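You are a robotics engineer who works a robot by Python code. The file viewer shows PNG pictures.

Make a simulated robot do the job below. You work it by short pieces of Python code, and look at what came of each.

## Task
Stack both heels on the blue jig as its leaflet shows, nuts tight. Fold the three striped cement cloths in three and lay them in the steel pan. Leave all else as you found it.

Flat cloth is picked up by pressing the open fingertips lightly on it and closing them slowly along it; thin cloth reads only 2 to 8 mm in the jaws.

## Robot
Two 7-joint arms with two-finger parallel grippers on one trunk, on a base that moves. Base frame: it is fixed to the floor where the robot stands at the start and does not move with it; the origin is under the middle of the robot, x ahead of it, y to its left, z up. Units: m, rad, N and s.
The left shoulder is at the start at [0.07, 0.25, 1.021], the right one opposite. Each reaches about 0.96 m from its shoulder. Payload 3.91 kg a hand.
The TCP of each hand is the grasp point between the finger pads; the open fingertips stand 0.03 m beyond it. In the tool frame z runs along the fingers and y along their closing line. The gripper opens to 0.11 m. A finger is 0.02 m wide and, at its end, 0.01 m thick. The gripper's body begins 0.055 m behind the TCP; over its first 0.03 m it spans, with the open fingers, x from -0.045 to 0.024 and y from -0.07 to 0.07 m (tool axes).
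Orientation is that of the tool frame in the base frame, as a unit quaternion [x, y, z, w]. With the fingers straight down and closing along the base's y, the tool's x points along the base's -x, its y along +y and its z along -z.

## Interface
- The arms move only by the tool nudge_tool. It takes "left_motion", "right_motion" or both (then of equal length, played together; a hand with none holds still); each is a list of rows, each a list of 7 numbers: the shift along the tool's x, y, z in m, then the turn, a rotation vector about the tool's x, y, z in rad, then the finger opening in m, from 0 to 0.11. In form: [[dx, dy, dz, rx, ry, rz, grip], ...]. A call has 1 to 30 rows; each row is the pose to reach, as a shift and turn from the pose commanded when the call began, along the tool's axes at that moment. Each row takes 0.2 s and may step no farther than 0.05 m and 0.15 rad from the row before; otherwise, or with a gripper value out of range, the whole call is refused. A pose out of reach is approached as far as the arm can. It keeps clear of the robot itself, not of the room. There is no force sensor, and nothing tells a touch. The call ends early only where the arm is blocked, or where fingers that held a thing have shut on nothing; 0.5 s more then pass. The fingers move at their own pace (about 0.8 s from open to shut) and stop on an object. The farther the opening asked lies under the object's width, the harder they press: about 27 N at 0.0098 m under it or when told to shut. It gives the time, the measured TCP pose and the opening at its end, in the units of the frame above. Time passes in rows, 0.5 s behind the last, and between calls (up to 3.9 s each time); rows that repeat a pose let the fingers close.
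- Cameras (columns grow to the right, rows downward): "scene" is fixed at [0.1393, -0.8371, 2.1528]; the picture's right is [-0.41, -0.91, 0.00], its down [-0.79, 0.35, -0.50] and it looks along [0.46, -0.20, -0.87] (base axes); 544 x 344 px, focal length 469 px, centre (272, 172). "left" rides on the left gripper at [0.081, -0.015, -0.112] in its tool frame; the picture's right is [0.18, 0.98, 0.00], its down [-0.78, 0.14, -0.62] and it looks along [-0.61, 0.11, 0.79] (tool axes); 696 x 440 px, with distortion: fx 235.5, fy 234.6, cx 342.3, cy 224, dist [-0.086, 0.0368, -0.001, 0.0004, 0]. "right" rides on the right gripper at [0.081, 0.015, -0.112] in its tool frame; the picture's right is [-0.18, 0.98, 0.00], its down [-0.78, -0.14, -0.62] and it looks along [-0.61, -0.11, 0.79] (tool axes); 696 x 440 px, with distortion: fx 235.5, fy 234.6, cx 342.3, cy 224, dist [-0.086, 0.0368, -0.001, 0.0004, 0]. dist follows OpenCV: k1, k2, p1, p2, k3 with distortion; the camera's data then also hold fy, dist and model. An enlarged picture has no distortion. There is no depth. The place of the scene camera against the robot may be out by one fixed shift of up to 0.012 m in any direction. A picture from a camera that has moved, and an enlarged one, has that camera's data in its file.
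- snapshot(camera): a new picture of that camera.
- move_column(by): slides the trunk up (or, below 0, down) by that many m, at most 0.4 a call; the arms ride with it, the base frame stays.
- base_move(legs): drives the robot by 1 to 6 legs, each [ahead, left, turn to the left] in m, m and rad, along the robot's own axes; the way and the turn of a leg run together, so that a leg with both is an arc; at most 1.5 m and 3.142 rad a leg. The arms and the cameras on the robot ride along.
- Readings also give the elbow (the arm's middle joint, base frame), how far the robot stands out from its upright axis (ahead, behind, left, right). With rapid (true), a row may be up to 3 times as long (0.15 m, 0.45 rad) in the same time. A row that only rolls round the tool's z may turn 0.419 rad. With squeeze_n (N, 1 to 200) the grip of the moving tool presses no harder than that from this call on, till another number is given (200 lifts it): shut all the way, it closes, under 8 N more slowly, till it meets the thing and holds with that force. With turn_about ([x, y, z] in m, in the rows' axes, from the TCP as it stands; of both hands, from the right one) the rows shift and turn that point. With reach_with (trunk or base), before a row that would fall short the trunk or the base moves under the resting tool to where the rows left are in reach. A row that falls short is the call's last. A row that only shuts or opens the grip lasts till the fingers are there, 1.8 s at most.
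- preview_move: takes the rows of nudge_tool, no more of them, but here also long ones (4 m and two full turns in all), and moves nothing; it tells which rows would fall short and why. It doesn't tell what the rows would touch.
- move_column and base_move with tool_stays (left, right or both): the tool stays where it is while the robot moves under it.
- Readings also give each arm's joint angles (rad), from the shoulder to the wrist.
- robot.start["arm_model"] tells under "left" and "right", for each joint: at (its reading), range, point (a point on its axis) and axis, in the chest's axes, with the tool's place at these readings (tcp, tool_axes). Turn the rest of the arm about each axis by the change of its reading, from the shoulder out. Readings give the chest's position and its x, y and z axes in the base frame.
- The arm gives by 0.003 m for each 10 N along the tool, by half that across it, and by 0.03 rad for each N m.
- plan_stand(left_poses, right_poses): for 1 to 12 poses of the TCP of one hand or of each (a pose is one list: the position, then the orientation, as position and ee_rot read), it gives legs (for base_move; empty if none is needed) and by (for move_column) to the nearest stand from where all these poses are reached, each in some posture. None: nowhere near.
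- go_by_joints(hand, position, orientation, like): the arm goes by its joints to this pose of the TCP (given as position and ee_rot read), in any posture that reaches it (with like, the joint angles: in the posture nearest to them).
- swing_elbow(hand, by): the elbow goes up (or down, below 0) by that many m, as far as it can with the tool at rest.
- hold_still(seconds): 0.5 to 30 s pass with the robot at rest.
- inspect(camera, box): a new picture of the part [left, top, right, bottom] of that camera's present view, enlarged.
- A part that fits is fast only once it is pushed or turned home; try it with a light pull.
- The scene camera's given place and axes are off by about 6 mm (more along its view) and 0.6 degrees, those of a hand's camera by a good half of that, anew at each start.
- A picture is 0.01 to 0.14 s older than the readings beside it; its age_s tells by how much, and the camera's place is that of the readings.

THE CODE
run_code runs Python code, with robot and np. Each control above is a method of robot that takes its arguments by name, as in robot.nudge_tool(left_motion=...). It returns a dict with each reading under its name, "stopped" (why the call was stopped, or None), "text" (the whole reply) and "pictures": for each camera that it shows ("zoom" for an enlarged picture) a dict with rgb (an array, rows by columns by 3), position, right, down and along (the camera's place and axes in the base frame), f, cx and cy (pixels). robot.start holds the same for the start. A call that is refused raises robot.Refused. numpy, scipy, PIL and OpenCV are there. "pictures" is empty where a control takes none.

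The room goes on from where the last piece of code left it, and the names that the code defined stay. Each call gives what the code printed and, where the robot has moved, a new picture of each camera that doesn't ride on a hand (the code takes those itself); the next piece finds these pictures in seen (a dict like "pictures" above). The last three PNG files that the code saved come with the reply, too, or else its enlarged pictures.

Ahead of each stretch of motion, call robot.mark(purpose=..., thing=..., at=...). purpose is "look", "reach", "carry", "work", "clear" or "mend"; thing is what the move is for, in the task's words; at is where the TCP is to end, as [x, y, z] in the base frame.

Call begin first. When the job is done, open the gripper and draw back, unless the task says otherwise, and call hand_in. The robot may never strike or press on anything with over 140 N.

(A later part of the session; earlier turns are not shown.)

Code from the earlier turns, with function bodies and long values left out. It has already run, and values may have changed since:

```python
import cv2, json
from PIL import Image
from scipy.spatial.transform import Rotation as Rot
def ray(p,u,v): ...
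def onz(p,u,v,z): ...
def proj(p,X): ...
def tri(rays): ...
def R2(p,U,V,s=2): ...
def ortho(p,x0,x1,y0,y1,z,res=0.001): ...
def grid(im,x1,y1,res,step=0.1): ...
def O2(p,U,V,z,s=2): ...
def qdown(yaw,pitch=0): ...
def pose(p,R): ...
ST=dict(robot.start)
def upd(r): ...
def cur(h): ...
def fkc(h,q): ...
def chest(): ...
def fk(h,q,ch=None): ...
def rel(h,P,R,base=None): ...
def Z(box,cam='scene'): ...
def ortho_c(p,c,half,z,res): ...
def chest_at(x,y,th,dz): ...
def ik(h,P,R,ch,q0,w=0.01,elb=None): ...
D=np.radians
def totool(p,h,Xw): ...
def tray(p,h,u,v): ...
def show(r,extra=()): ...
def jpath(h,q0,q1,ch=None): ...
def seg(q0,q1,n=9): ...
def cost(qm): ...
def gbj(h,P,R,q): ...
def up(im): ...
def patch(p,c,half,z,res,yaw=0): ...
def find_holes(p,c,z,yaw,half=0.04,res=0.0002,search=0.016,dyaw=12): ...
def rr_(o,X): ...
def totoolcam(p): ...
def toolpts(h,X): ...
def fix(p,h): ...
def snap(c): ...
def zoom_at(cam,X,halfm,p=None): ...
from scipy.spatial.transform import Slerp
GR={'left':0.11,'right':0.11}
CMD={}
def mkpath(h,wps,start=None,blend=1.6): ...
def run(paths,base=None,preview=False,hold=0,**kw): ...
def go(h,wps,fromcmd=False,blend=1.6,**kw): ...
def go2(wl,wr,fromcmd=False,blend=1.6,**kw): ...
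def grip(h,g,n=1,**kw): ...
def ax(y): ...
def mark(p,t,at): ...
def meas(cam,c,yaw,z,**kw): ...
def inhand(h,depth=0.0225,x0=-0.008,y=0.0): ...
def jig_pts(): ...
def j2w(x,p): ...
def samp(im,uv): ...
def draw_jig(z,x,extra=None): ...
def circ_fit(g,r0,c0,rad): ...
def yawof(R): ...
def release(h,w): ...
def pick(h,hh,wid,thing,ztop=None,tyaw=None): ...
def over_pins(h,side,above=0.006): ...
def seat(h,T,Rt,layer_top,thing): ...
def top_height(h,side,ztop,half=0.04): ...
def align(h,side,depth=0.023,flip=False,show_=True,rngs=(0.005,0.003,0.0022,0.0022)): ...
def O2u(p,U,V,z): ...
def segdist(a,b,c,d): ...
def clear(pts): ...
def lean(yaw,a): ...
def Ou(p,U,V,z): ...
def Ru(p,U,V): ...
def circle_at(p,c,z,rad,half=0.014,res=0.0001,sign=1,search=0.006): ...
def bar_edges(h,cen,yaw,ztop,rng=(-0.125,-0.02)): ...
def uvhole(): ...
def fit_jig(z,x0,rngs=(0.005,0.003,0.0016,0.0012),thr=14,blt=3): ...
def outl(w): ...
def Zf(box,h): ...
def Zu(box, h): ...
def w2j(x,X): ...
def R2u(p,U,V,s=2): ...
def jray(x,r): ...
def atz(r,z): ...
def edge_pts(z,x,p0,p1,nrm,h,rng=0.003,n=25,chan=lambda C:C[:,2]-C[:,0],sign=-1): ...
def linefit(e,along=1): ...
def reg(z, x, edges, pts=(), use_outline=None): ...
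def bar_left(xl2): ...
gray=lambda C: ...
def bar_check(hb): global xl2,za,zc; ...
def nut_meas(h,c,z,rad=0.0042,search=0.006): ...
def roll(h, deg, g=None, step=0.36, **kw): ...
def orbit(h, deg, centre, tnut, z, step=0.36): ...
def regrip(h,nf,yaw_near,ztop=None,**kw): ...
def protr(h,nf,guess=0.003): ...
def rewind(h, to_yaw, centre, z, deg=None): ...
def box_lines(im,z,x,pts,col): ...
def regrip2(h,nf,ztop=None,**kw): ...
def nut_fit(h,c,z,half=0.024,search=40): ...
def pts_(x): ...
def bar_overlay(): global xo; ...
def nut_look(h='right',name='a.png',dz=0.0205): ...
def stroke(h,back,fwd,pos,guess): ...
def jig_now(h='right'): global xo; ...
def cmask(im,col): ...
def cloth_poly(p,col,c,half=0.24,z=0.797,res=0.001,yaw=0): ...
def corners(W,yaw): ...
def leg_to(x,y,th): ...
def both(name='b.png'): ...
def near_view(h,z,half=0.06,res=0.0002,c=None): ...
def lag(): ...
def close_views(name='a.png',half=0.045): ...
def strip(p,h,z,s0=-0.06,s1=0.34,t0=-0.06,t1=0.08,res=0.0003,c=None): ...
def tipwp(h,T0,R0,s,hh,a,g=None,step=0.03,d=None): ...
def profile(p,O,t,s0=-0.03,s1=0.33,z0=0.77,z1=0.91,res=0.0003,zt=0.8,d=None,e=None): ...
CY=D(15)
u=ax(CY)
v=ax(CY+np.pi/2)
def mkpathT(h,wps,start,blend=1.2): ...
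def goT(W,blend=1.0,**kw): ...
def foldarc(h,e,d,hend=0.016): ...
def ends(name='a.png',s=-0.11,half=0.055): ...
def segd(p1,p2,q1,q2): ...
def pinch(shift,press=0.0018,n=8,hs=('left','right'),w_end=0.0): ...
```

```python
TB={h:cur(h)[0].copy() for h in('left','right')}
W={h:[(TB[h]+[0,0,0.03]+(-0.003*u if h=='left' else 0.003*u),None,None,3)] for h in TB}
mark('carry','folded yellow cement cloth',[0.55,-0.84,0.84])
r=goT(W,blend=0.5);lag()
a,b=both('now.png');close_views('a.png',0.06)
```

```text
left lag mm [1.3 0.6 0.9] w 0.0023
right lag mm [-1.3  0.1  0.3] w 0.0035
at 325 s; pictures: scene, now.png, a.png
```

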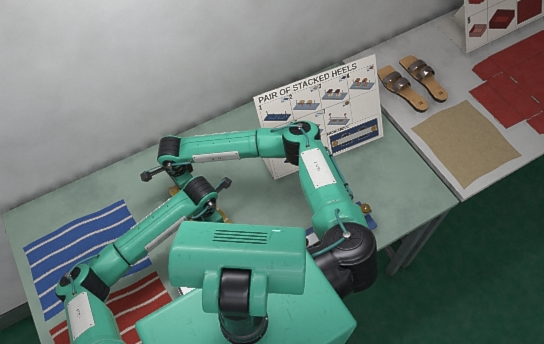

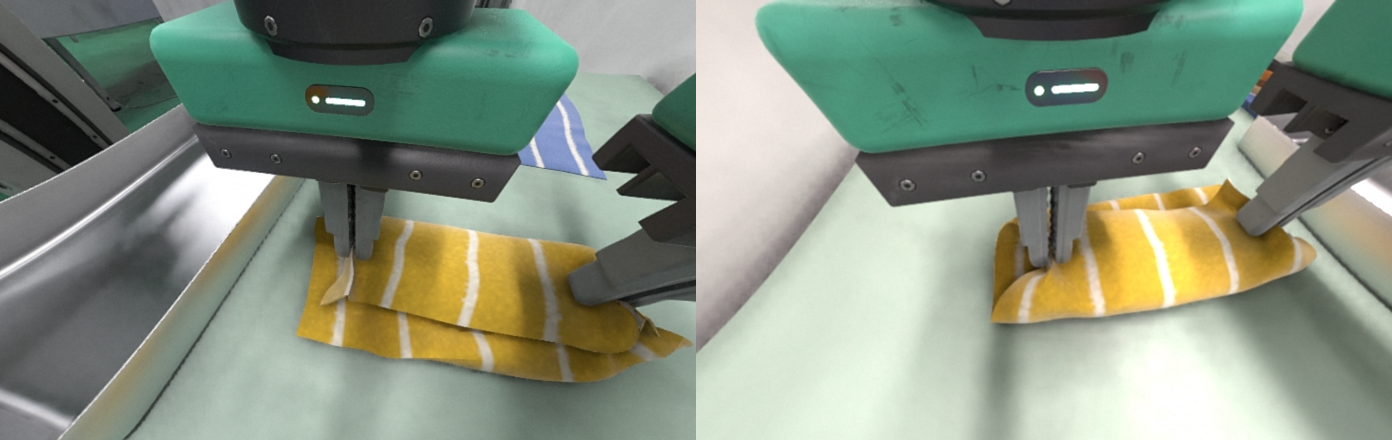

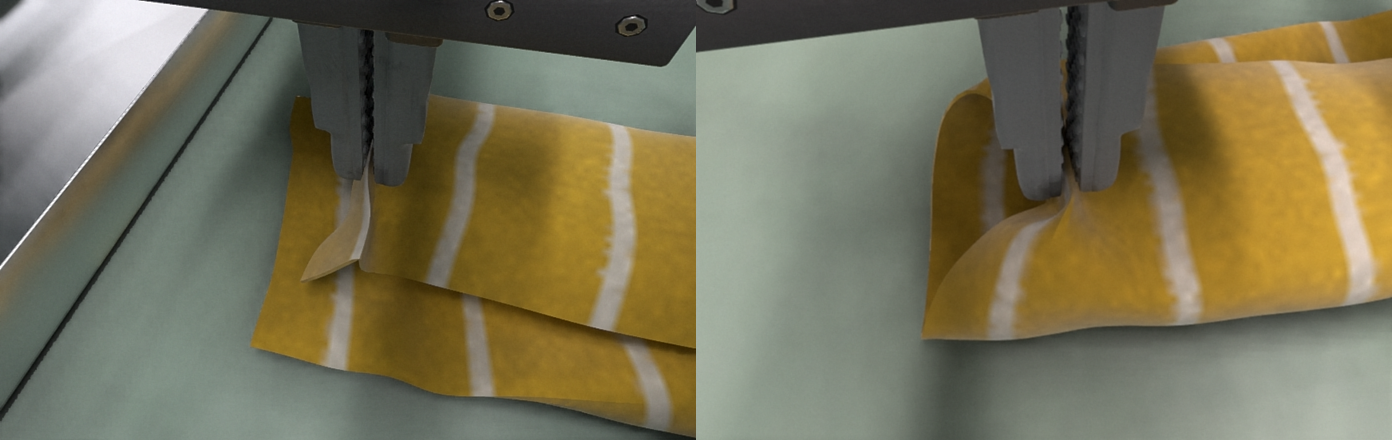

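```python
def carry_poses(M0,yaw0,M1,yaw1,half,yl,yr,n=6,zc=0.975,z0=0.835):
    out=[]
    seq=[(M0,yaw0,z0),(M0,yaw0,zc)]+[(M0+(M1-M0)*t,yaw0+(yaw1-yaw0)*t,zc) for t in np.linspace(0,1,n+1)[1:]]+[(M1+0.06*ax(yaw1+np.pi/2),yaw1,0.85)]
    for M,y,z in seq:
        out.append({'left':(np.r_[M[:2],z]-half*ax(y),qdown(y+yl)),'right':(np.r_[M[:2],z]+half*ax(y),qdown(y+yr))})
    return out
def test(poses,ch,q7=None,verbose=True):
    q={h:np.array(ST[h+'_joint angles']) for h in('left','right')}
    if q7: 
        for h in q: q[h][6]=q7[h]
    for p in poses:
        s='';pp={}
        for h in q:
            q[h],e,pts,m=ik(h,*p[h],ch,q[h]);pp[h]=pts;s+=' %s %s e%.3f m%.2f elb%s'%(h[0],q[h].round(2),e,m,np.round(pts[3],2))
        if verbose: print(s,'d%.3f'%segd(pp['left'][3],pp['left'][5],pp['right'][3],pp['right'][5]))
M0=np.array([0.815,-0.865,0]);M1=np.array([0.525,-0.916,0])
ch=chest_at(0.2643+0.004,-0.8804,0.137,1.40-1.0205)
for yl,yr,q7 in((0,-np.pi,dict(left=-1.5,right=0.9)),(np.pi,-np.pi,dict(left=1.6,right=0.9)),(0,0,dict(left=-1.5,right=-2.2))):
    print(yl,yr);test(carry_poses(M0,CY,M1,D(-84),0.098,yl,yr),ch,q7)
```

```text
0 -3.141592653589793
 l [ 0.77  0.11 -1.56  1.37 -2.34  1.36 -1.68] e0.000 m0.51 elb[ 0.58 -0.56  1.12] r [ 1.    0.14 -1.6   0.89 -1.96  1.14  0.72] e0.000 m0.54 elb[ 0.71 -1.11  1.19] d0.138
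 l [ 0.91  0.16 -1.46  1.66 -2.22  1.62 -1.57] e0.000 m0.39 elb[ 0.61 -0.54  1.16] r [ 1.17  0.28 -1.56  1.24 -1.91  1.36  0.87] e0.000 m0.65 elb[ 0.74 -1.16  1.25] d0.146
 l [ 0.92  0.24 -1.54  1.83 -2.21  1.61 -1.73] e0.000 m0.40 elb[ 0.6  -0.51  1.16] r [ 1.12  0.41 -1.54  1.47 -1.97  1.39  1.25] e0.000 m0.62 elb[ 0.73 -1.21  1.24] d0.184
 l [ 0.94  0.3  -1.63  1.97 -2.22  1.59 -1.91] e0.000 m0.42 elb[ 0.6  -0.48  1.17] r [ 1.06  0.54 -1.52  1.7  -2.03  1.42  1.63] e0.000 m0.59 elb[ 0.7  -1.26  1.23] d0.196
 l [ 0.96  0.34 -1.71  2.07 -2.23  1.56 -2.11] e0.000 m0.44 elb[ 0.6  -0.46  1.18] r [ 0.97  0.65 -1.5   1.91 -2.11  1.45  2.01] e0.000 m0.55 elb[ 0.67 -1.3   1.22] d0.196
 l [ 1.    0.36 -1.8   2.15 -2.25  1.53 -2.31] e0.000 m0.36 elb[ 0.6  -0.46  1.19] r [ 0.87  0.75 -1.48  2.11 -2.21  1.49  2.39] e0.000 m0.41 elb[ 0.64 -1.34  1.21] d0.196
 l [ 1.04  0.36 -1.88  2.2  -2.26  1.5  -2.51] e0.000 m0.31 elb[ 0.61 -0.46  1.2 ] r [ 0.73  0.82 -1.48  2.29 -2.34  1.54  2.76] e0.000 m0.23 elb[ 0.6  -1.37  1.19] d0.196
 l [ 1.08  0.33 -1.96  2.24 -2.27  1.48 -2.7 ] e0.000 m0.27 elb[ 0.62 -0.47  1.21] r [ 0.31  0.82 -1.22  2.43 -2.58  1.71  2.98] e0.000 m0.02 elb[ 0.5  -1.38  1.13] d0.196
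 l [ 0.99  0.32 -2.03  1.87 -2.34  1.22 -2.91] e0.000 m0.09 elb[ 0.6  -0.47  1.18] r [ 0.31  0.75 -1.25  2.04 -2.61  1.42  2.82] e0.000 m0.18 elb[ 0.51 -1.36  1.11] d0.196
3.141592653589793 -3.141592653589793
 l [ 0.77  0.11 -1.55  1.37 -2.35  1.37  1.46] e0.000 m0.51 elb[ 0.58 -0.56  1.11] r [ 1.    0.14 -1.6   0.89 -1.96  1.14  0.72] e0.000 m0.54 elb[ 0.71 -1.11  1.19] d0.138
 l [ 0.91  0.16 -1.45  1.66 -2.22  1.62  1.57] e0.000 m0.38 elb[ 0.61 -0.54  1.16] r [ 1.17  0.28 -1.56  1.24 -1.91  1.36  0.87] e0.000 m0.65 elb[ 0.74 -1.16  1.25] d0.146
 l [ 0.91  0.24 -1.53  1.83 -2.22  1.62  1.41] e0.000 m0.39 elb[ 0.6  -0.51  1.16] r [ 1.12  0.41 -1.54  1.47 -1.97  1.39  1.25] e0.000 m0.62 elb[ 0.73 -1.21  1.24] d0.184
 l [ 0.93  0.3  -1.62  1.97 -2.22  1.6   1.23] e0.000 m0.41 elb[ 0.6  -0.48  1.17] r [ 1.06  0.54 -1.52  1.7  -2.03  1.42  1.63] e0.000 m0.59 elb[ 0.7  -1.26  1.23] d0.196
 l [ 0.96  0.34 -1.7   2.07 -2.24  1.57  1.03] e0.000 m0.44 elb[ 0.6  -0.46  1.18] r [ 0.97  0.65 -1.5   1.91 -2.11  1.45  2.01] e0.000 m0.55 elb[ 0.67 -1.3   1.22] d0.196
 l [ 0.99  0.37 -1.79  2.15 -2.25  1.54  0.83] e0.000 m0.36 elb[ 0.6  -0.46  1.19] r [ 0.87  0.75 -1.48  2.11 -2.21  1.49  2.39] e0.000 m0.41 elb[ 0.64 -1.34  1.21] d0.196
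 l [ 1.03  0.36 -1.87  2.21 -2.26  1.51  0.63] e0.000 m0.31 elb[ 0.61 -0.46  1.2 ] r [ 0.73  0.82 -1.48  2.29 -2.34  1.54  2.76] e0.000 m0.23 elb[ 0.6  -1.37  1.19] d0.196
 l [ 1.07  0.33 -1.95  2.24 -2.27  1.48  0.43] e0.000 m0.27 elb[ 0.62 -0.47  1.21] r [ 0.31  0.82 -1.22  2.43 -2.58  1.71  2.98] e0.000 m0.02 elb[ 0.5  -1.38  1.13] d0.196
 l [ 0.98  0.32 -2.02  1.87 -2.34  1.22  0.22] e0.000 m0.52 elb[ 0.6  -0.47  1.18] r [ 0.31  0.75 -1.25  2.04 -2.61  1.42  2.82] e0.000 m0.18 elb[ 0.51 -1.36  1.11] d0.196
0 0
 l [ 0.77  0.11 -1.56  1.37 -2.34  1.36 -1.68] e0.000 m0.51 elb[ 0.58 -0.56  1.12] r [ 1.    0.14 -1.61  0.89 -1.96  1.14 -2.42] e0.000 m0.54 elb[ 0.71 -1.11  1.19] d0.138
 l [ 0.91  0.16 -1.46  1.66 -2.22  1.62 -1.57] e0.000 m0.39 elb[ 0.61 -0.54  1.16] r [ 1.17  0.28 -1.56  1.24 -1.91  1.36 -2.27] e0.000 m0.65 elb[ 0.74 -1.16  1.25] d0.146
 l [ 0.92  0.24 -1.54  1.83 -2.21  1.61 -1.73] e0.000 m0.40 elb[ 0.6  -0.51  1.16] r [ 1.12  0.41 -1.54  1.47 -1.96  1.38 -1.89] e0.000 m0.62 elb[ 0.73 -1.21  1.24] d0.184
 l [ 0.94  0.3  -1.63  1.97 -2.22  1.59 -1.91] e0.000 m0.42 elb[ 0.6  -0.48  1.17] r [ 1.06  0.54 -1.52  1.7  -2.03  1.42 -1.51] e0.000 m0.59 elb[ 0.7  -1.26  1.23] d0.196
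 l [ 0.96  0.34 -1.71  2.07 -2.23  1.56 -2.11] e0.000 m0.44 elb[ 0.6  -0.46  1.18] r [ 0.98  0.65 -1.5   1.91 -2.11  1.45 -1.13] e0.000 m0.56 elb[ 0.67 -1.3   1.22] d0.196
 l [ 1.    0.36 -1.8   2.15 -2.25  1.53 -2.31] e0.000 m0.36 elb[ 0.6  -0.46  1.19] r [ 0.87  0.75 -1.49  2.11 -2.21  1.49 -0.75] e0.000 m0.41 elb[ 0.64 -1.34  1.21] d0.196
 l [ 1.04  0.36 -1.88  2.2  -2.26  1.5  -2.51] e0.000 m0.31 elb[ 0.61 -0.46  1.2 ] r [ 0.74  0.82 -1.48  2.29 -2.34  1.54 -0.38] e0.000 m0.23 elb[ 0.6  -1.37  1.19] d0.196
 l [ 1.08  0.33 -1.96  2.24 -2.27  1.48 -2.7 ] e0.000 m0.27 elb[ 0.62 -0.47  1.21] r [ 0.57  0.86 -1.5   2.43 -2.51  1.6  -0.  ] e0.000 m0.08 elb[ 0.56 -1.38  1.17] d0.196
 l [ 0.99  0.32 -2.03  1.87 -2.34  1.22 -2.91] e0.000 m0.09 elb[ 0.6  -0.47  1.18] r [ 0.54  0.78 -1.52  2.04 -2.55  1.33 -0.17] e0.000 m0.31 elb[ 0.56 -1.36  1.15] d0.196
at 325 s; pictures: none, as the robot has not moved
```

```python
PANC=np.array([0.562,-0.912,0]);px=ax(D(6))
def carry2(M0,yaw0,half,yl,yr,n=4,zc=0.965):
    yaw1=D(-84);M1=PANC+0.06*px
    seq=[(M0,yaw0,0.835),(M0,yaw0,0.93)]+[(M0+(M1-M0)*t,yaw0+(yaw1-yaw0)*t,zc) for t in np.linspace(0,1,n+1)[1:]]+[(PANC+0.045*px,yaw1,0.89),(PANC-0.005*px,yaw1,0.845)]
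    return [{'left':(np.r_[M[:2],z]-half*ax(y),qdown(y+yl)),'right':(np.r_[M[:2],z]+half*ax(y),qdown(y+yr))} for M,y,z in seq]
M0=np.array([0.824,-0.888,0])
for cz in(1.262,1.36):
  ch=chest_at(0.2643+0.004,-0.8804,0.137,cz-1.0205)
  for yl,yr,q7 in((0,0,dict(left=-1.5,right=-2.2)),(np.pi,-np.pi,dict(left=1.6,right=0.9))):
    print(cz,yl,yr);test(carry2(M0,CY,0.098,yl,yr),ch,q7)
```

```text
1.262 0 0
 l [ 0.91  0.1  -1.46  1.59 -2.22  1.62 -1.58] e0.000 m0.39 elb[ 0.62 -0.56  1.02] r [ 1.17  0.32 -1.55  1.25 -1.9   1.35 -2.31] e0.000 m0.66 elb[ 0.74 -1.17  1.11] d0.142
 l [ 1.01  0.09 -1.36  1.71 -2.11  1.78 -1.51] e0.000 m0.23 elb[ 0.64 -0.56  1.05] r [ 1.28  0.37 -1.5   1.38 -1.83  1.48 -2.25] e0.000 m0.52 elb[ 0.75 -1.19  1.16] d0.146
 l [ 1.06  0.2  -1.39  1.95 -2.01  1.81 -1.79] e0.000 m0.19 elb[ 0.64 -0.52  1.07] r [ 1.28  0.53 -1.45  1.65 -1.82  1.56 -1.72] e0.000 m0.45 elb[ 0.73 -1.25  1.16] d0.192
 l [ 1.09  0.3  -1.44  2.1  -1.98  1.78 -2.15] e0.000 m0.23 elb[ 0.63 -0.48  1.09] r [ 1.21  0.68 -1.42  1.92 -1.85  1.59 -1.19] e0.000 m0.42 elb[ 0.7  -1.31  1.15] d0.196
 l [ 1.13  0.37 -1.5   2.19 -1.95  1.73 -2.54] e0.000 m0.28 elb[ 0.63 -0.45  1.1 ] r [ 1.13  0.8  -1.39  2.19 -1.9   1.62 -0.62] e0.000 m0.33 elb[ 0.67 -1.35  1.14] d0.196
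 l [ 1.18  0.4  -1.55  2.23 -1.94  1.69 -2.94] e0.000 m0.06 elb[ 0.63 -0.44  1.12] r [ 1.02  0.86 -1.38  2.44 -1.98  1.68 -0.02] e0.000 m0.08 elb[ 0.65 -1.37  1.12] d0.196
 l [ 1.07  0.4  -1.67  2.18 -2.11  1.6  -2.95] e0.000 m0.05 elb[ 0.61 -0.44  1.08] r [ 0.89  0.86 -1.5   2.37 -2.2   1.57 -0.04] e0.000 m0.14 elb[ 0.62 -1.38  1.09] d0.196
 l [ 0.97  0.39 -1.77  2.2  -2.27  1.58 -2.88] e0.000 m0.13 elb[ 0.59 -0.45  1.05] r [ 0.76  0.86 -1.6   2.4  -2.39  1.53  0.02] e0.000 m0.12 elb[ 0.6  -1.38  1.06] d0.196
1.262 3.141592653589793 -3.141592653589793
 l [ 0.91  0.09 -1.45  1.59 -2.23  1.62  1.56] e0.000 m0.39 elb[ 0.61 -0.56  1.02] r [ 1.16  0.32 -1.55  1.25 -1.9   1.35  0.84] e0.000 m0.66 elb[ 0.74 -1.17  1.11] d0.142
 l [ 1.01  0.09 -1.36  1.71 -2.12  1.78  1.63] e0.000 m0.23 elb[ 0.64 -0.56  1.05] r [ 1.28  0.37 -1.5   1.38 -1.83  1.49  0.89] e0.000 m0.52 elb[ 0.75 -1.19  1.16] d0.146
 l [ 1.06  0.2  -1.38  1.95 -2.02  1.82  1.35] e0.000 m0.19 elb[ 0.64 -0.52  1.07] r [ 1.27  0.53 -1.45  1.65 -1.82  1.56  1.42] e0.000 m0.44 elb[ 0.73 -1.25  1.16] d0.192
 l [ 1.09  0.3  -1.44  2.1  -1.98  1.78  0.99] e0.000 m0.22 elb[ 0.63 -0.48  1.08] r [ 1.21  0.68 -1.42  1.92 -1.86  1.59  1.95] e0.000 m0.41 elb[ 0.7  -1.31  1.15] d0.196
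 l [ 1.13  0.37 -1.49  2.19 -1.96  1.74  0.6 ] e0.000 m0.27 elb[ 0.63 -0.45  1.1 ] r [ 1.12  0.8  -1.39  2.19 -1.9   1.63  2.52] e0.000 m0.33 elb[ 0.67 -1.35  1.14] d0.196
 l [ 1.17  0.4  -1.54  2.23 -1.94  1.69  0.2 ] e0.000 m0.28 elb[ 0.63 -0.44  1.12] r [ 0.63  0.75 -0.97  2.44 -2.1   1.96  2.98] e0.000 m0.02 elb[ 0.6  -1.35  1.03] d0.196
 l [ 1.06  0.41 -1.67  2.18 -2.12  1.6   0.18] e0.000 m0.34 elb[ 0.61 -0.44  1.08] r [ 0.51  0.78 -1.08  2.37 -2.31  1.8   2.92] e0.000 m0.08 elb[ 0.56 -1.36  1.01] d0.196
 l [ 0.96  0.39 -1.77  2.2  -2.27  1.58  0.26] e0.000 m0.31 elb[ 0.59 -0.45  1.04] r [ 0.39  0.81 -1.19  2.4  -2.49  1.71  2.95] e0.000 m0.05 elb[ 0.52 -1.38  1.  ] d0.196
1.36 0 0
 l [ 0.82  0.07 -1.53  1.4  -2.31  1.44 -1.65] e0.000 m0.47 elb[ 0.59 -0.57  1.09] r [ 1.05  0.23 -1.59  1.02 -1.95  1.2  -2.4 ] e0.000 m0.61 elb[ 0.72 -1.14  1.17] d0.138
 l [ 0.91  0.1  -1.46  1.58 -2.22  1.61 -1.58] e0.000 m0.40 elb[ 0.62 -0.56  1.12] r [ 1.16  0.32 -1.56  1.24 -1.9   1.34 -2.31] e0.000 m0.66 elb[ 0.74 -1.17  1.21] d0.142
 l [ 0.97  0.22 -1.52  1.85 -2.15  1.64 -1.86] e0.000 m0.37 elb[ 0.62 -0.51  1.14] r [ 1.15  0.5  -1.51  1.55 -1.94  1.43 -1.77] e0.000 m0.58 elb[ 0.72 -1.24  1.22] d0.190
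 l [ 1.02  0.32 -1.62  1.99 -2.13  1.59 -2.2 ] e0.000 m0.42 elb[ 0.61 -0.47  1.16] r [ 1.06  0.65 -1.47  1.81 -2.01  1.47 -1.24] e0.000 m0.54 elb[ 0.69 -1.3   1.2 ] d0.196
 l [ 1.08  0.38 -1.7   2.07 -2.12  1.53 -2.58] e0.000 m0.42 elb[ 0.62 -0.45  1.18] r [ 0.94  0.77 -1.43  2.07 -2.11  1.51 -0.69] e0.000 m0.44 elb[ 0.65 -1.35  1.19] d0.196
 l [ 1.14  0.4  -1.78  2.11 -2.1   1.47 -2.96] e0.000 m0.04 elb[ 0.62 -0.44  1.2 ] r [ 0.78  0.84 -1.41  2.3  -2.25  1.58 -0.13] e0.000 m0.21 elb[ 0.61 -1.37  1.16] d0.196
 l [ 1.04  0.38 -1.87  2.01 -2.24  1.38 -2.97] e0.000 m0.03 elb[ 0.61 -0.45  1.16] r [ 0.67  0.82 -1.49  2.19 -2.4   1.45 -0.15] e0.000 m0.33 elb[ 0.59 -1.37  1.14] d0.196
 l [ 0.93  0.36 -1.95  2.   -2.38  1.36 -2.89] e0.000 m0.11 elb[ 0.58 -0.46  1.13] r [ 0.56  0.81 -1.57  2.17 -2.56  1.39 -0.09] e0.000 m0.30 elb[ 0.56 -1.37  1.12] d0.196
1.36 3.141592653589793 -3.141592653589793
 l [ 0.81  0.07 -1.52  1.4  -2.31  1.44  1.49] e0.000 m0.47 elb[ 0.59 -0.58  1.09] r [ 1.05  0.23 -1.59  1.02 -1.95  1.2   0.75] e0.000 m0.63 elb[ 0.72 -1.14  1.17] d0.137
 l [ 0.9   0.09 -1.45  1.58 -2.23  1.61  1.56] e0.000 m0.39 elb[ 0.61 -0.56  1.12] r [ 1.16  0.32 -1.55  1.24 -1.9   1.35  0.83] e0.000 m0.66 elb[ 0.74 -1.17  1.21] d0.142
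 l [ 0.97  0.22 -1.52  1.85 -2.16  1.65  1.28] e0.000 m0.36 elb[ 0.62 -0.51  1.14] r [ 1.14  0.5  -1.5   1.55 -1.94  1.43  1.37] e0.000 m0.58 elb[ 0.72 -1.24  1.21] d0.190
 l [ 1.01  0.32 -1.61  1.99 -2.14  1.6   0.94] e0.000 m0.41 elb[ 0.61 -0.47  1.16] r [ 1.06  0.65 -1.46  1.81 -2.01  1.47  1.9 ] e0.000 m0.54 elb[ 0.69 -1.3   1.2 ] d0.196
 l [ 1.07  0.38 -1.69  2.08 -2.12  1.54  0.56] e0.000 m0.44 elb[ 0.61 -0.45  1.18] r [ 0.93  0.77 -1.43  2.07 -2.11  1.51  2.45] e0.000 m0.44 elb[ 0.65 -1.35  1.19] d0.196
 l [ 1.14  0.4  -1.77  2.11 -2.1   1.48  0.18] e0.000 m0.40 elb[ 0.62 -0.44  1.2 ] r [ 0.71  0.83 -1.33  2.3  -2.27  1.62  2.98] e0.000 m0.02 elb[ 0.6  -1.37  1.15] d0.196
 l [ 1.03  0.38 -1.86  2.01 -2.25  1.38  0.17] e0.000 m0.50 elb[ 0.6  -0.45  1.16] r [ 0.6   0.82 -1.41  2.19 -2.42  1.49  2.96] e0.000 m0.04 elb[ 0.57 -1.37  1.13] d0.196
 l [ 0.92  0.36 -1.94  2.   -2.39  1.36  0.24] e0.000 m0.48 elb[ 0.58 -0.46  1.13] r [ 0.45  0.81 -1.43  2.17 -2.59  1.44  2.98] e0.000 m0.02 elb[ 0.54 -1.37  1.1 ] d0.196
at 325 s; pictures: none, as the robot has not moved
```

```python
sg={'left':-1,'right':1}
W={h:[(TB[h]+[0,0,0.006],None,None,2),(TB[h]+[0,0,0.0002],None,None,1),(TB[h]+[0,0,0.0002]+sg[h]*0.017*u,None,0.046,4),(TB[h]+[0,0,0.0005]+sg[h]*0.017*u,None,0.046,0.7),(TB[h]+[0,0,0.03]+sg[h]*0.02*u,None,0.05,1.5)] for h in TB}
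mark('mend','folded yellow cement cloth: lay back to grip anew',W['left'][-1][0])
r=goT(W,blend=0.4);lag()
a,b=both('now.png')
Mb=(TB['left']+TB['right'])/2
ia,wa=patch(a,Mb,0.16,0.807,0.0005,CY);ib,wb=patch(b,Mb,0.16,0.802,0.0005,CY)
def ticks(im,half,res,step=0.05):
    im=im.copy();n=len(im)
    for s in np.arange(-np.floor(half/step)*step,half,step):
        k=int(round((half-s)/res));cv2.line(im,(k,0),(k,n),(255,0,0),1);cv2.line(im,(0,k),(n,k),(255,0,0),1);cv2.putText(im,'%d'%round(s*1000),(k+2,12),0,0.4,(255,0,0),1);cv2.putText(im,'%d'%round(s*1000),(2,k-2),0,0.4,(255,0,0),1)
    return im
Image.fromarray(np.hstack([ticks(ia,0.16,0.0005),ticks(ib,0.16,0.0005)])).save('s.png')
```

```text
left lag mm [0.1 0.1 0.4] w 0.0499
right lag mm [-0.4  0.2  0.2] w 0.0503
at 327 s; pictures: scene, now.png, s.png
```

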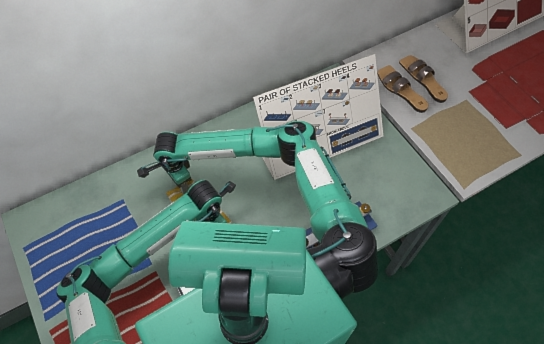

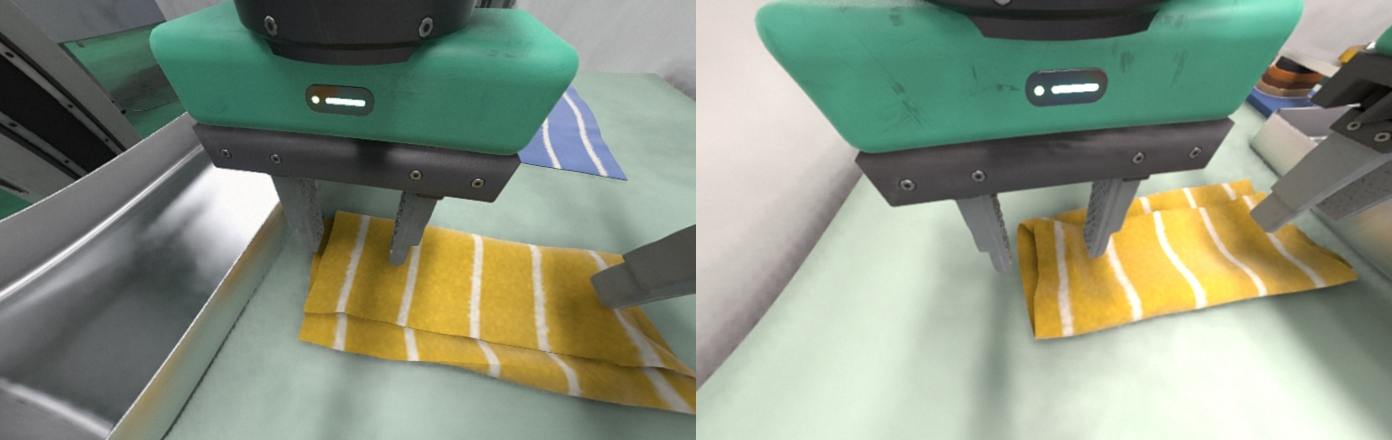

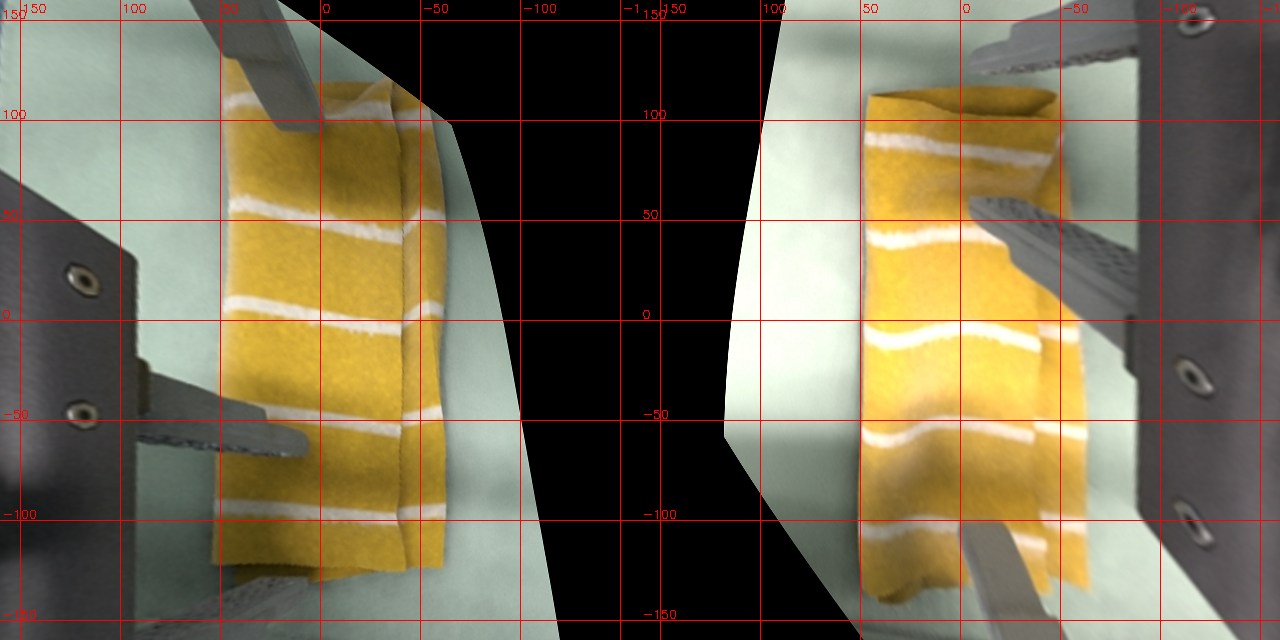

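```python
Mb2=np.r_[Mb[:2],0]
PB={'left':Mb2-0.101*u-0.039*v+[0,0,0.8055],'right':Mb2+0.091*u-0.032*v+[0,0,0.7989]}
RB={'left':qdown(CY+D(8)),'right':qdown(CY)}
W={}
for h in PB:
    e1=tipwp(h,PB[h],RB[h],0,0.026,1.5,0.054,6,d=-v);mid=Slerp([0,1],Rot.from_quat([CMD[h][1].as_quat(),e1[1].as_quat()]))(0.5)
    W[h]=[((CMD[h][0]+e1[0])/2,mid,0.054,6),e1,tipwp(h,PB[h],RB[h],0,0.005,1.5,None,1.2,d=-v),tipwp(h,PB[h],RB[h],0,-0.0026,1.5,None,1.5,d=-v)]
print(goT(W,preview=True))
mark('reach','folded yellow cement cloth',W['left'][-1][0])
r=goT(W,blend=1);lag();show(r)
a,b=both('now.png');close_views('a.png',0.06)
```

```text
every row is in reach
left lag mm [0.1 0.3 1.4] w 0.053
right lag mm [-0.3 -0.1  0.8] w 0.0534
t 330.9 stopped None
left [ 0.7356 -0.9464  0.8343] ypr [22.8 -0.5  1.9] w 0.053 q [ 1.09 -0.   -1.65  1.49 -2.05  1.5  -1.34] elb [ 0.66 -0.59  1.07]
right [ 0.9188 -0.8903  0.8271] ypr [15.1  0.1  1.7] w 0.0534 q [ 1.22  0.39 -1.66  1.3  -1.81  1.26 -2.31] elb [ 0.74 -1.2   1.13]
base [0.2643, -0.8804, 0.137] chest [0.2717, -0.8772, 1.2612]
at 331 s; pictures: scene, now.png, a.png
```

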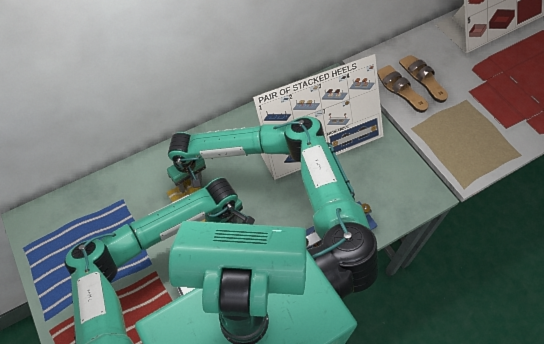

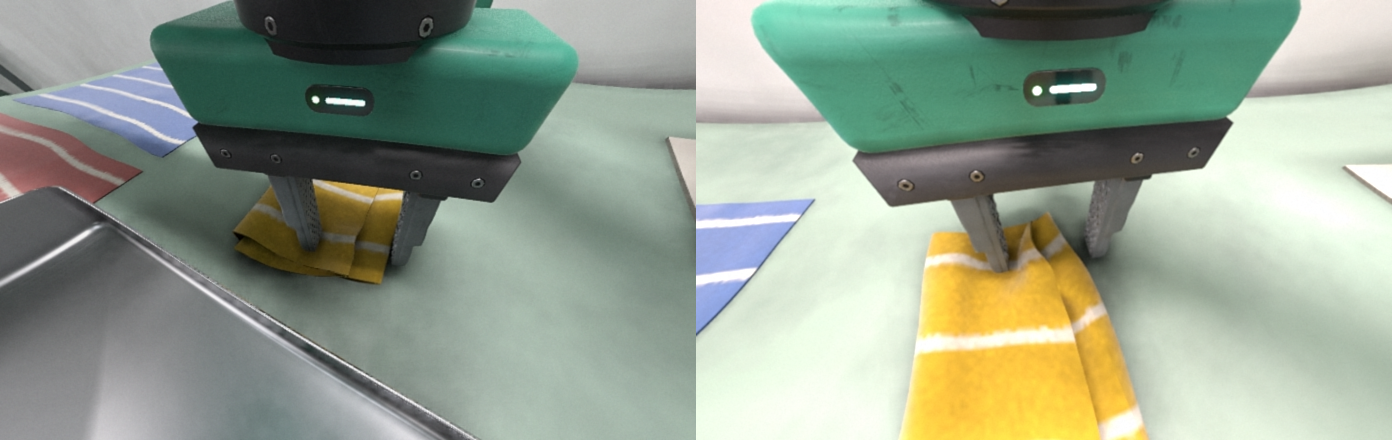

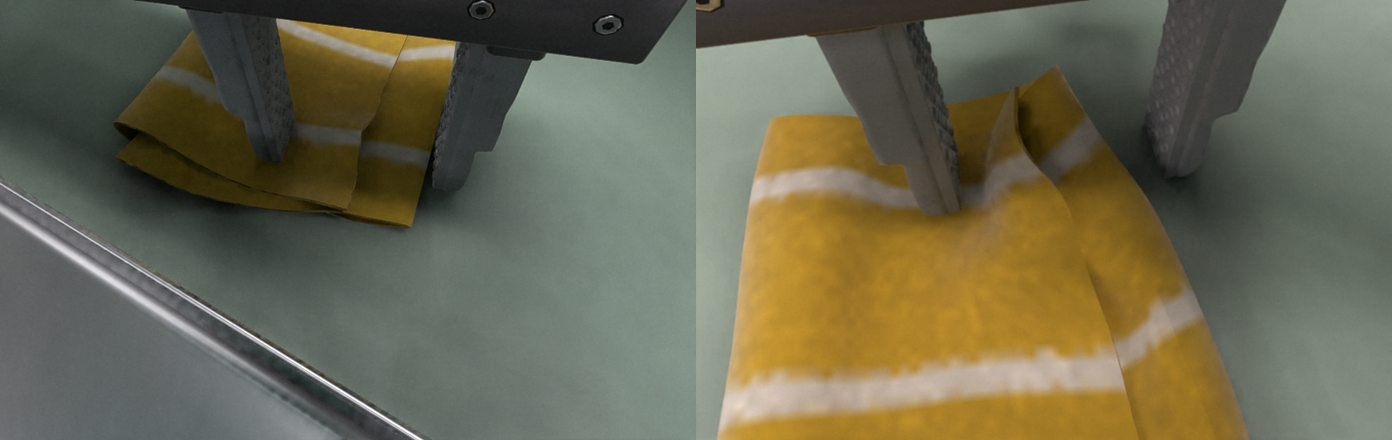

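```python
mark('work','folded yellow cement cloth: grip its fold',cur('left')[0]+0.022*v)
r=pinch({'left':0.022*ax(CY+D(98)),'right':0.022*v},press={'left':0.0016,'right':0.0016})
a,b=both('now.png');close_views('a.png',0.05)
```

```text
left lag mm [ 0.1 -0.6  2.4] w 0.0078
right lag mm [-0.6 -0.3  2.5] w 0.0039
at 333 s; pictures: scene, now.png, a.png
```

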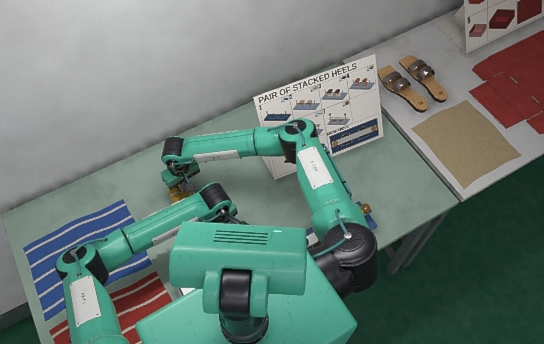

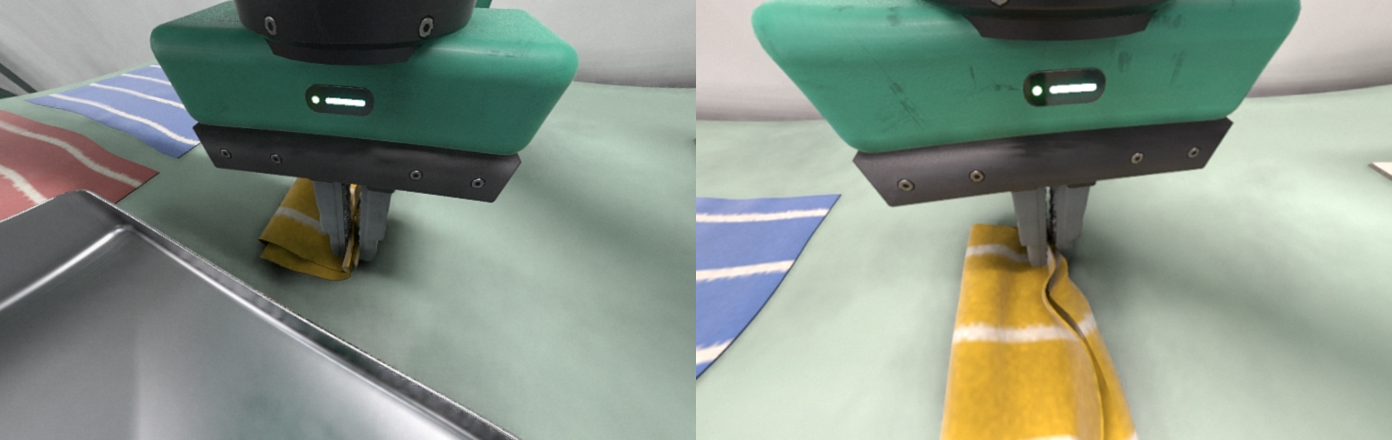

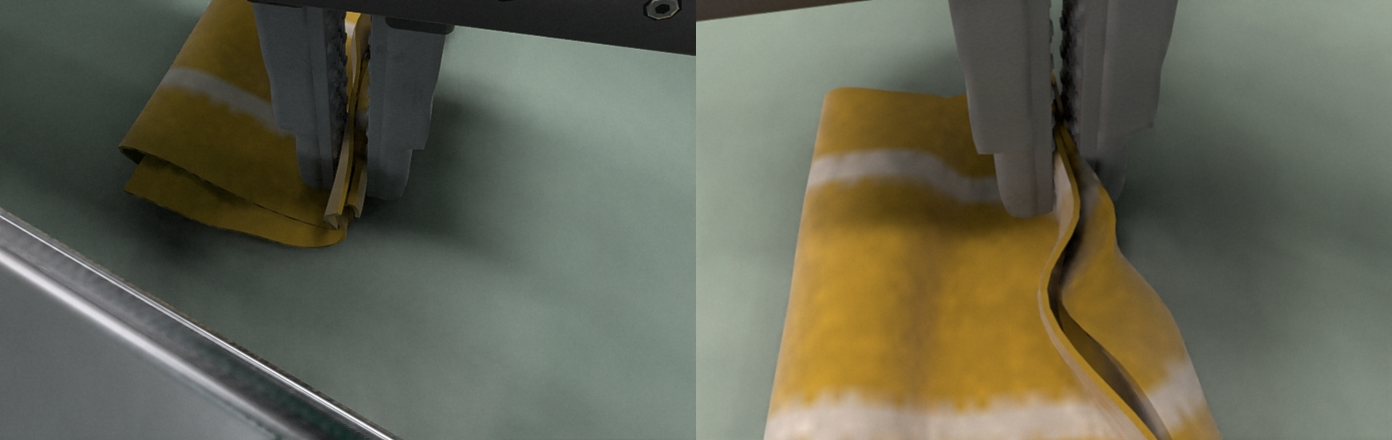

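```python
TB={h:cur(h)[0].copy() for h in('left','right')}
RB={'left':qdown(CY+D(8)),'right':qdown(CY)}
W={h:[(TB[h]+[0,0,0.03]+0.008*v,RB[h],None,2),(TB[h]+[0,0,0.085]+0.02*v,None,None,2.5)] for h in TB}
mark('carry','folded yellow cement cloth',[0.55,-0.815,0.85])
r=goT(W,blend=0.5);lag()
a,b=both('now.png');close_views('a.png',0.09)
```

```text
left lag mm [0.5 1.1 0.7] w 0.0051
right lag mm [-0.4  0.6  0.1] w 0.0039
at 335 s; pictures: scene, now.png, a.png
```

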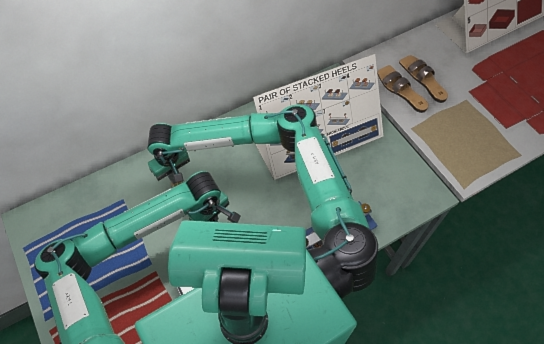

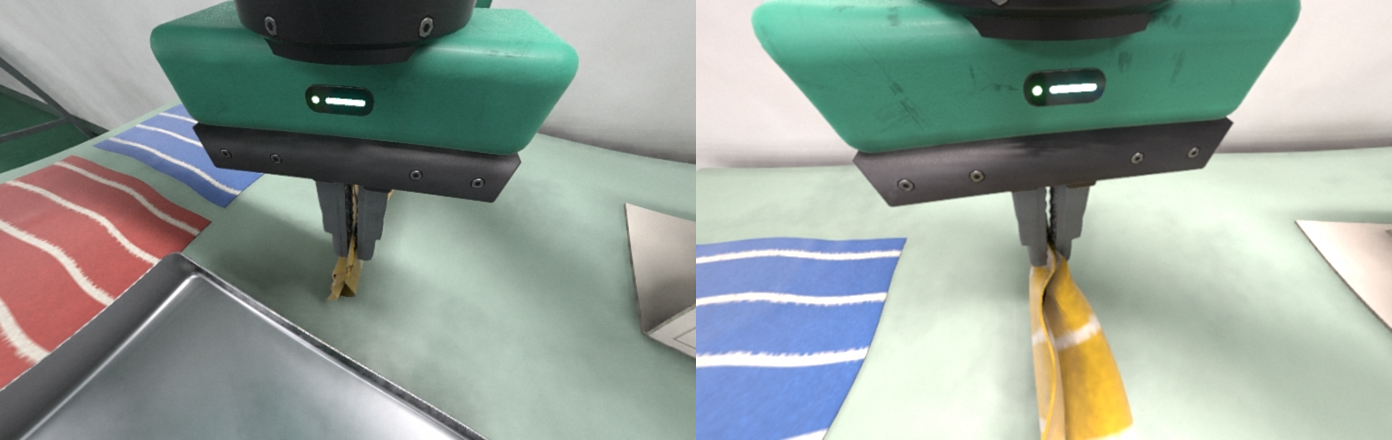

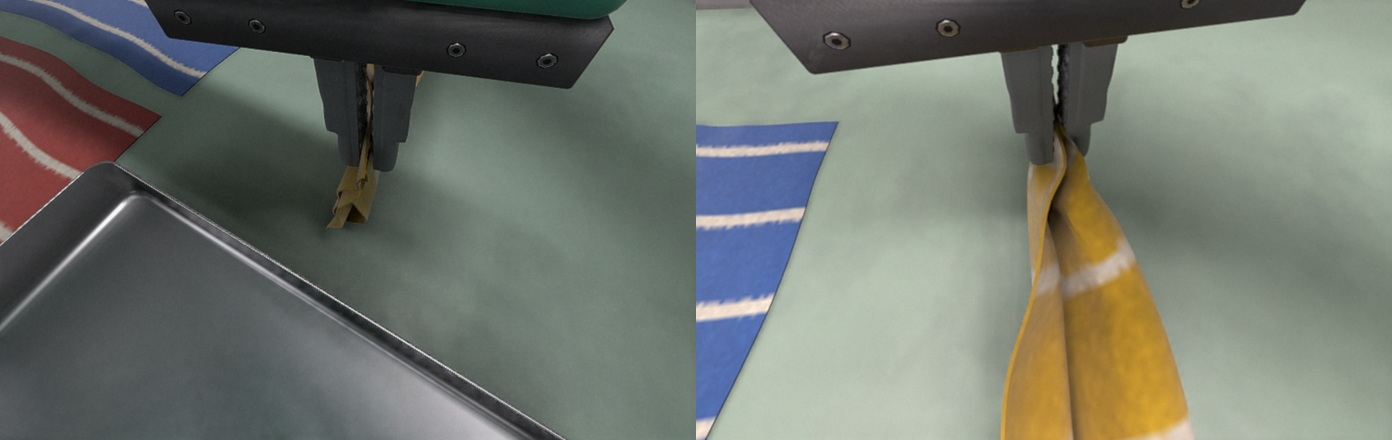

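```python
def rigid(M0,P,R,M1,dy,dz=0):
    Q=Rot.from_euler('z',dy);return np.r_[M1[:2],0]+Q.apply(P-np.r_[M0[:2],0])+[0,0,dz],Q*R
Mh=(CMD['left'][0]+CMD['right'][0])/2;dline=CMD['right'][0]-CMD['left'][0];print(np.degrees(np.arctan2(dline[1],dline[0])),np.linalg.norm(dline[:2]))
DY=D(-84)-CY;M1=PANC+[0.005,-0.002,0]+0.05*px
W={h:[] for h in CMD}
for t,dz,n in((0.12,0.03,2),(0.3,0.046,2.5),(0.5,0.048,2.7),(0.75,0.048,3.3),(1,0.042,3.3)):
    for h in W:
        tt=t**1.15;P,R=rigid(Mh,*CMD[h],Mh+(M1-Mh)*tt,DY*t,dz);W[h].append((P,R,None,n))
print(W['left'][-1][0],W['right'][-1][0]);pv=goT(W,preview=True);print(pv)
if 'every row' in pv:
    mark('carry','folded yellow cement cloth',[0.555,-0.818,0.85])
    r=goT(W,blend=1.2);lag();show(r)
    a,b=both('now.png')
    Image.fromarray(np.hstack([ticks(patch(a,PANC,0.2,0.847,0.0006,D(6))[0],0.2,0.0006),ticks(patch(b,PANC,0.2,0.842,0.0006,D(6))[0],0.2,0.0006)])).save('s.png')
```

```text
17.252128100884278 0.1945531546904341
[ 0.6028 -0.8125  0.9621] [ 0.6307 -1.005   0.955 ]
every row is in reach
left lag mm [ 0.6 -0.1  0.3] w 0.0051
right lag mm [-0.1  0.  -0.4] w 0.0039
t 338.7 stopped None
left [ 0.6034 -0.8126  0.9624] ypr [-76.2   0.3  -0.2] w 0.0051 q [ 1.35  0.36 -1.71  2.24 -1.87  1.54 -2.71] elb [ 0.65 -0.45  1.17]
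right [ 0.6306 -1.005   0.9546] ypr [-84.1  -0.2  -0. ] w 0.0039 q [ 1.16  0.88 -1.56  2.44 -1.98  1.58  0.02] elb [ 0.66 -1.37  1.15]
base [0.2643, -0.8804, 0.137] chest [0.2706, -0.8773, 1.2609]
at 339 s; pictures: scene, now.png, s.png
```

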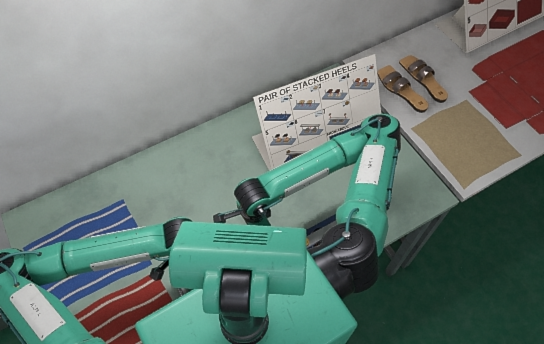

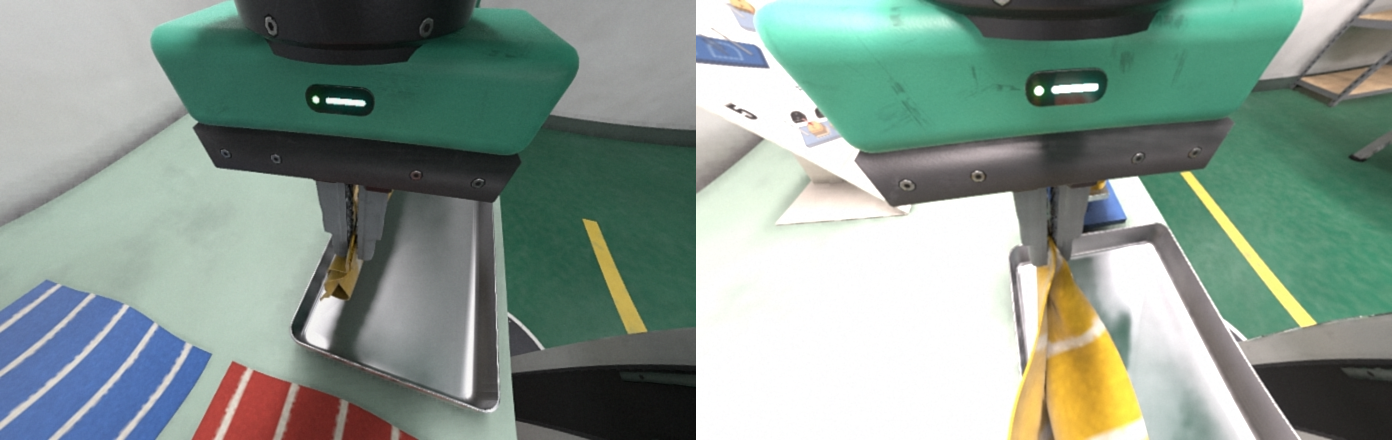

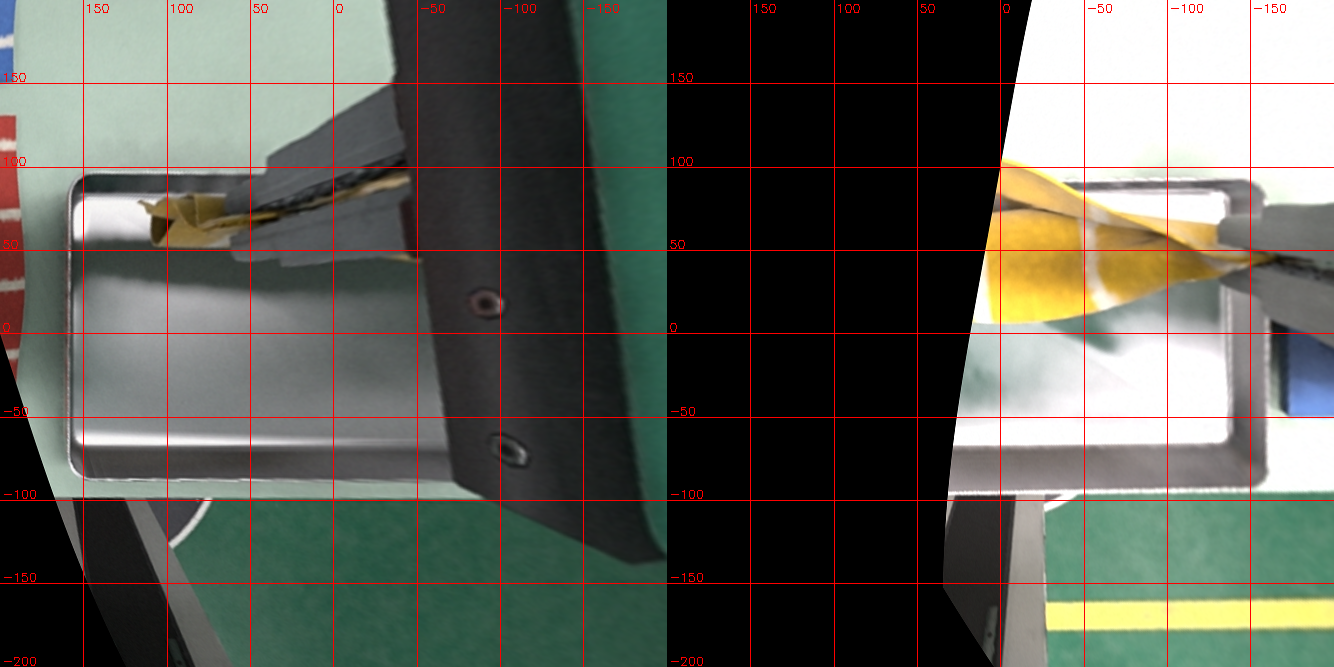

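```python
py=ax(D(96));ZF={'left':0.804,'right':0.798}
def panpt(a_,b_,z): return PANC+a_*px+b_*py+[0,0,z]
PA={'left':(-0.006,0.0965),'right':(0.001,-0.0977)}
W={h:[(panpt(PA[h][0]+da,PA[h][1],ZF[h]+0.03+hh),None,None,n) for da,hh,n in((0.052,0.072,2),(0.036,0.042,1.5),(0.012,0.016,1.5),(0,0.009,1))] for h in PA}
pv=goT(W,preview=True);print(pv)
if 'every row' in pv:
    mark('carry','folded yellow cement cloth',W['left'][-1][0])
    r=goT(W,blend=1);lag();both('n1.png')
    W={h:[(CMD[h][0]-0.024*px,None,0.056,3)] for h in PA}
    print(goT(W,preview=True))
    mark('clear','folded yellow cement cloth',W['left'][-1][0])
    r=goT(W,blend=0.5);lag();show(r)
    a,b=both('now.png');close_views('a.png',0.08)
```

```text
every row is in reach
left lag mm [0.1 0.1 1. ] w 0.0051
right lag mm [0.2 0.7 2.4] w 0.0039
every row is in reach
left lag mm [ 0.4 -0.   1. ] w 0.0566
right lag mm [0.4 0.7 2.3] w 0.0569
t 342.0 stopped None
left [ 0.5225 -0.8192  0.844 ] ypr [-76.    0.3   0.2] w 0.0566 q [ 1.11  0.31 -1.96  2.24 -2.24  1.48 -2.55] elb [ 0.63 -0.47  1.08]
right [ 0.5497 -1.0109  0.8393] ypr [-83.8  -0.1   0.9] w 0.0569 q [ 0.88  0.85 -1.78  2.43 -2.45  1.48  0.13] elb [ 0.62 -1.37  1.08]
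base [0.2643, -0.8804, 0.137] chest [0.2701, -0.8767, 1.2614]
at 342 s; pictures: scene, n1.png, now.png, a.png
```

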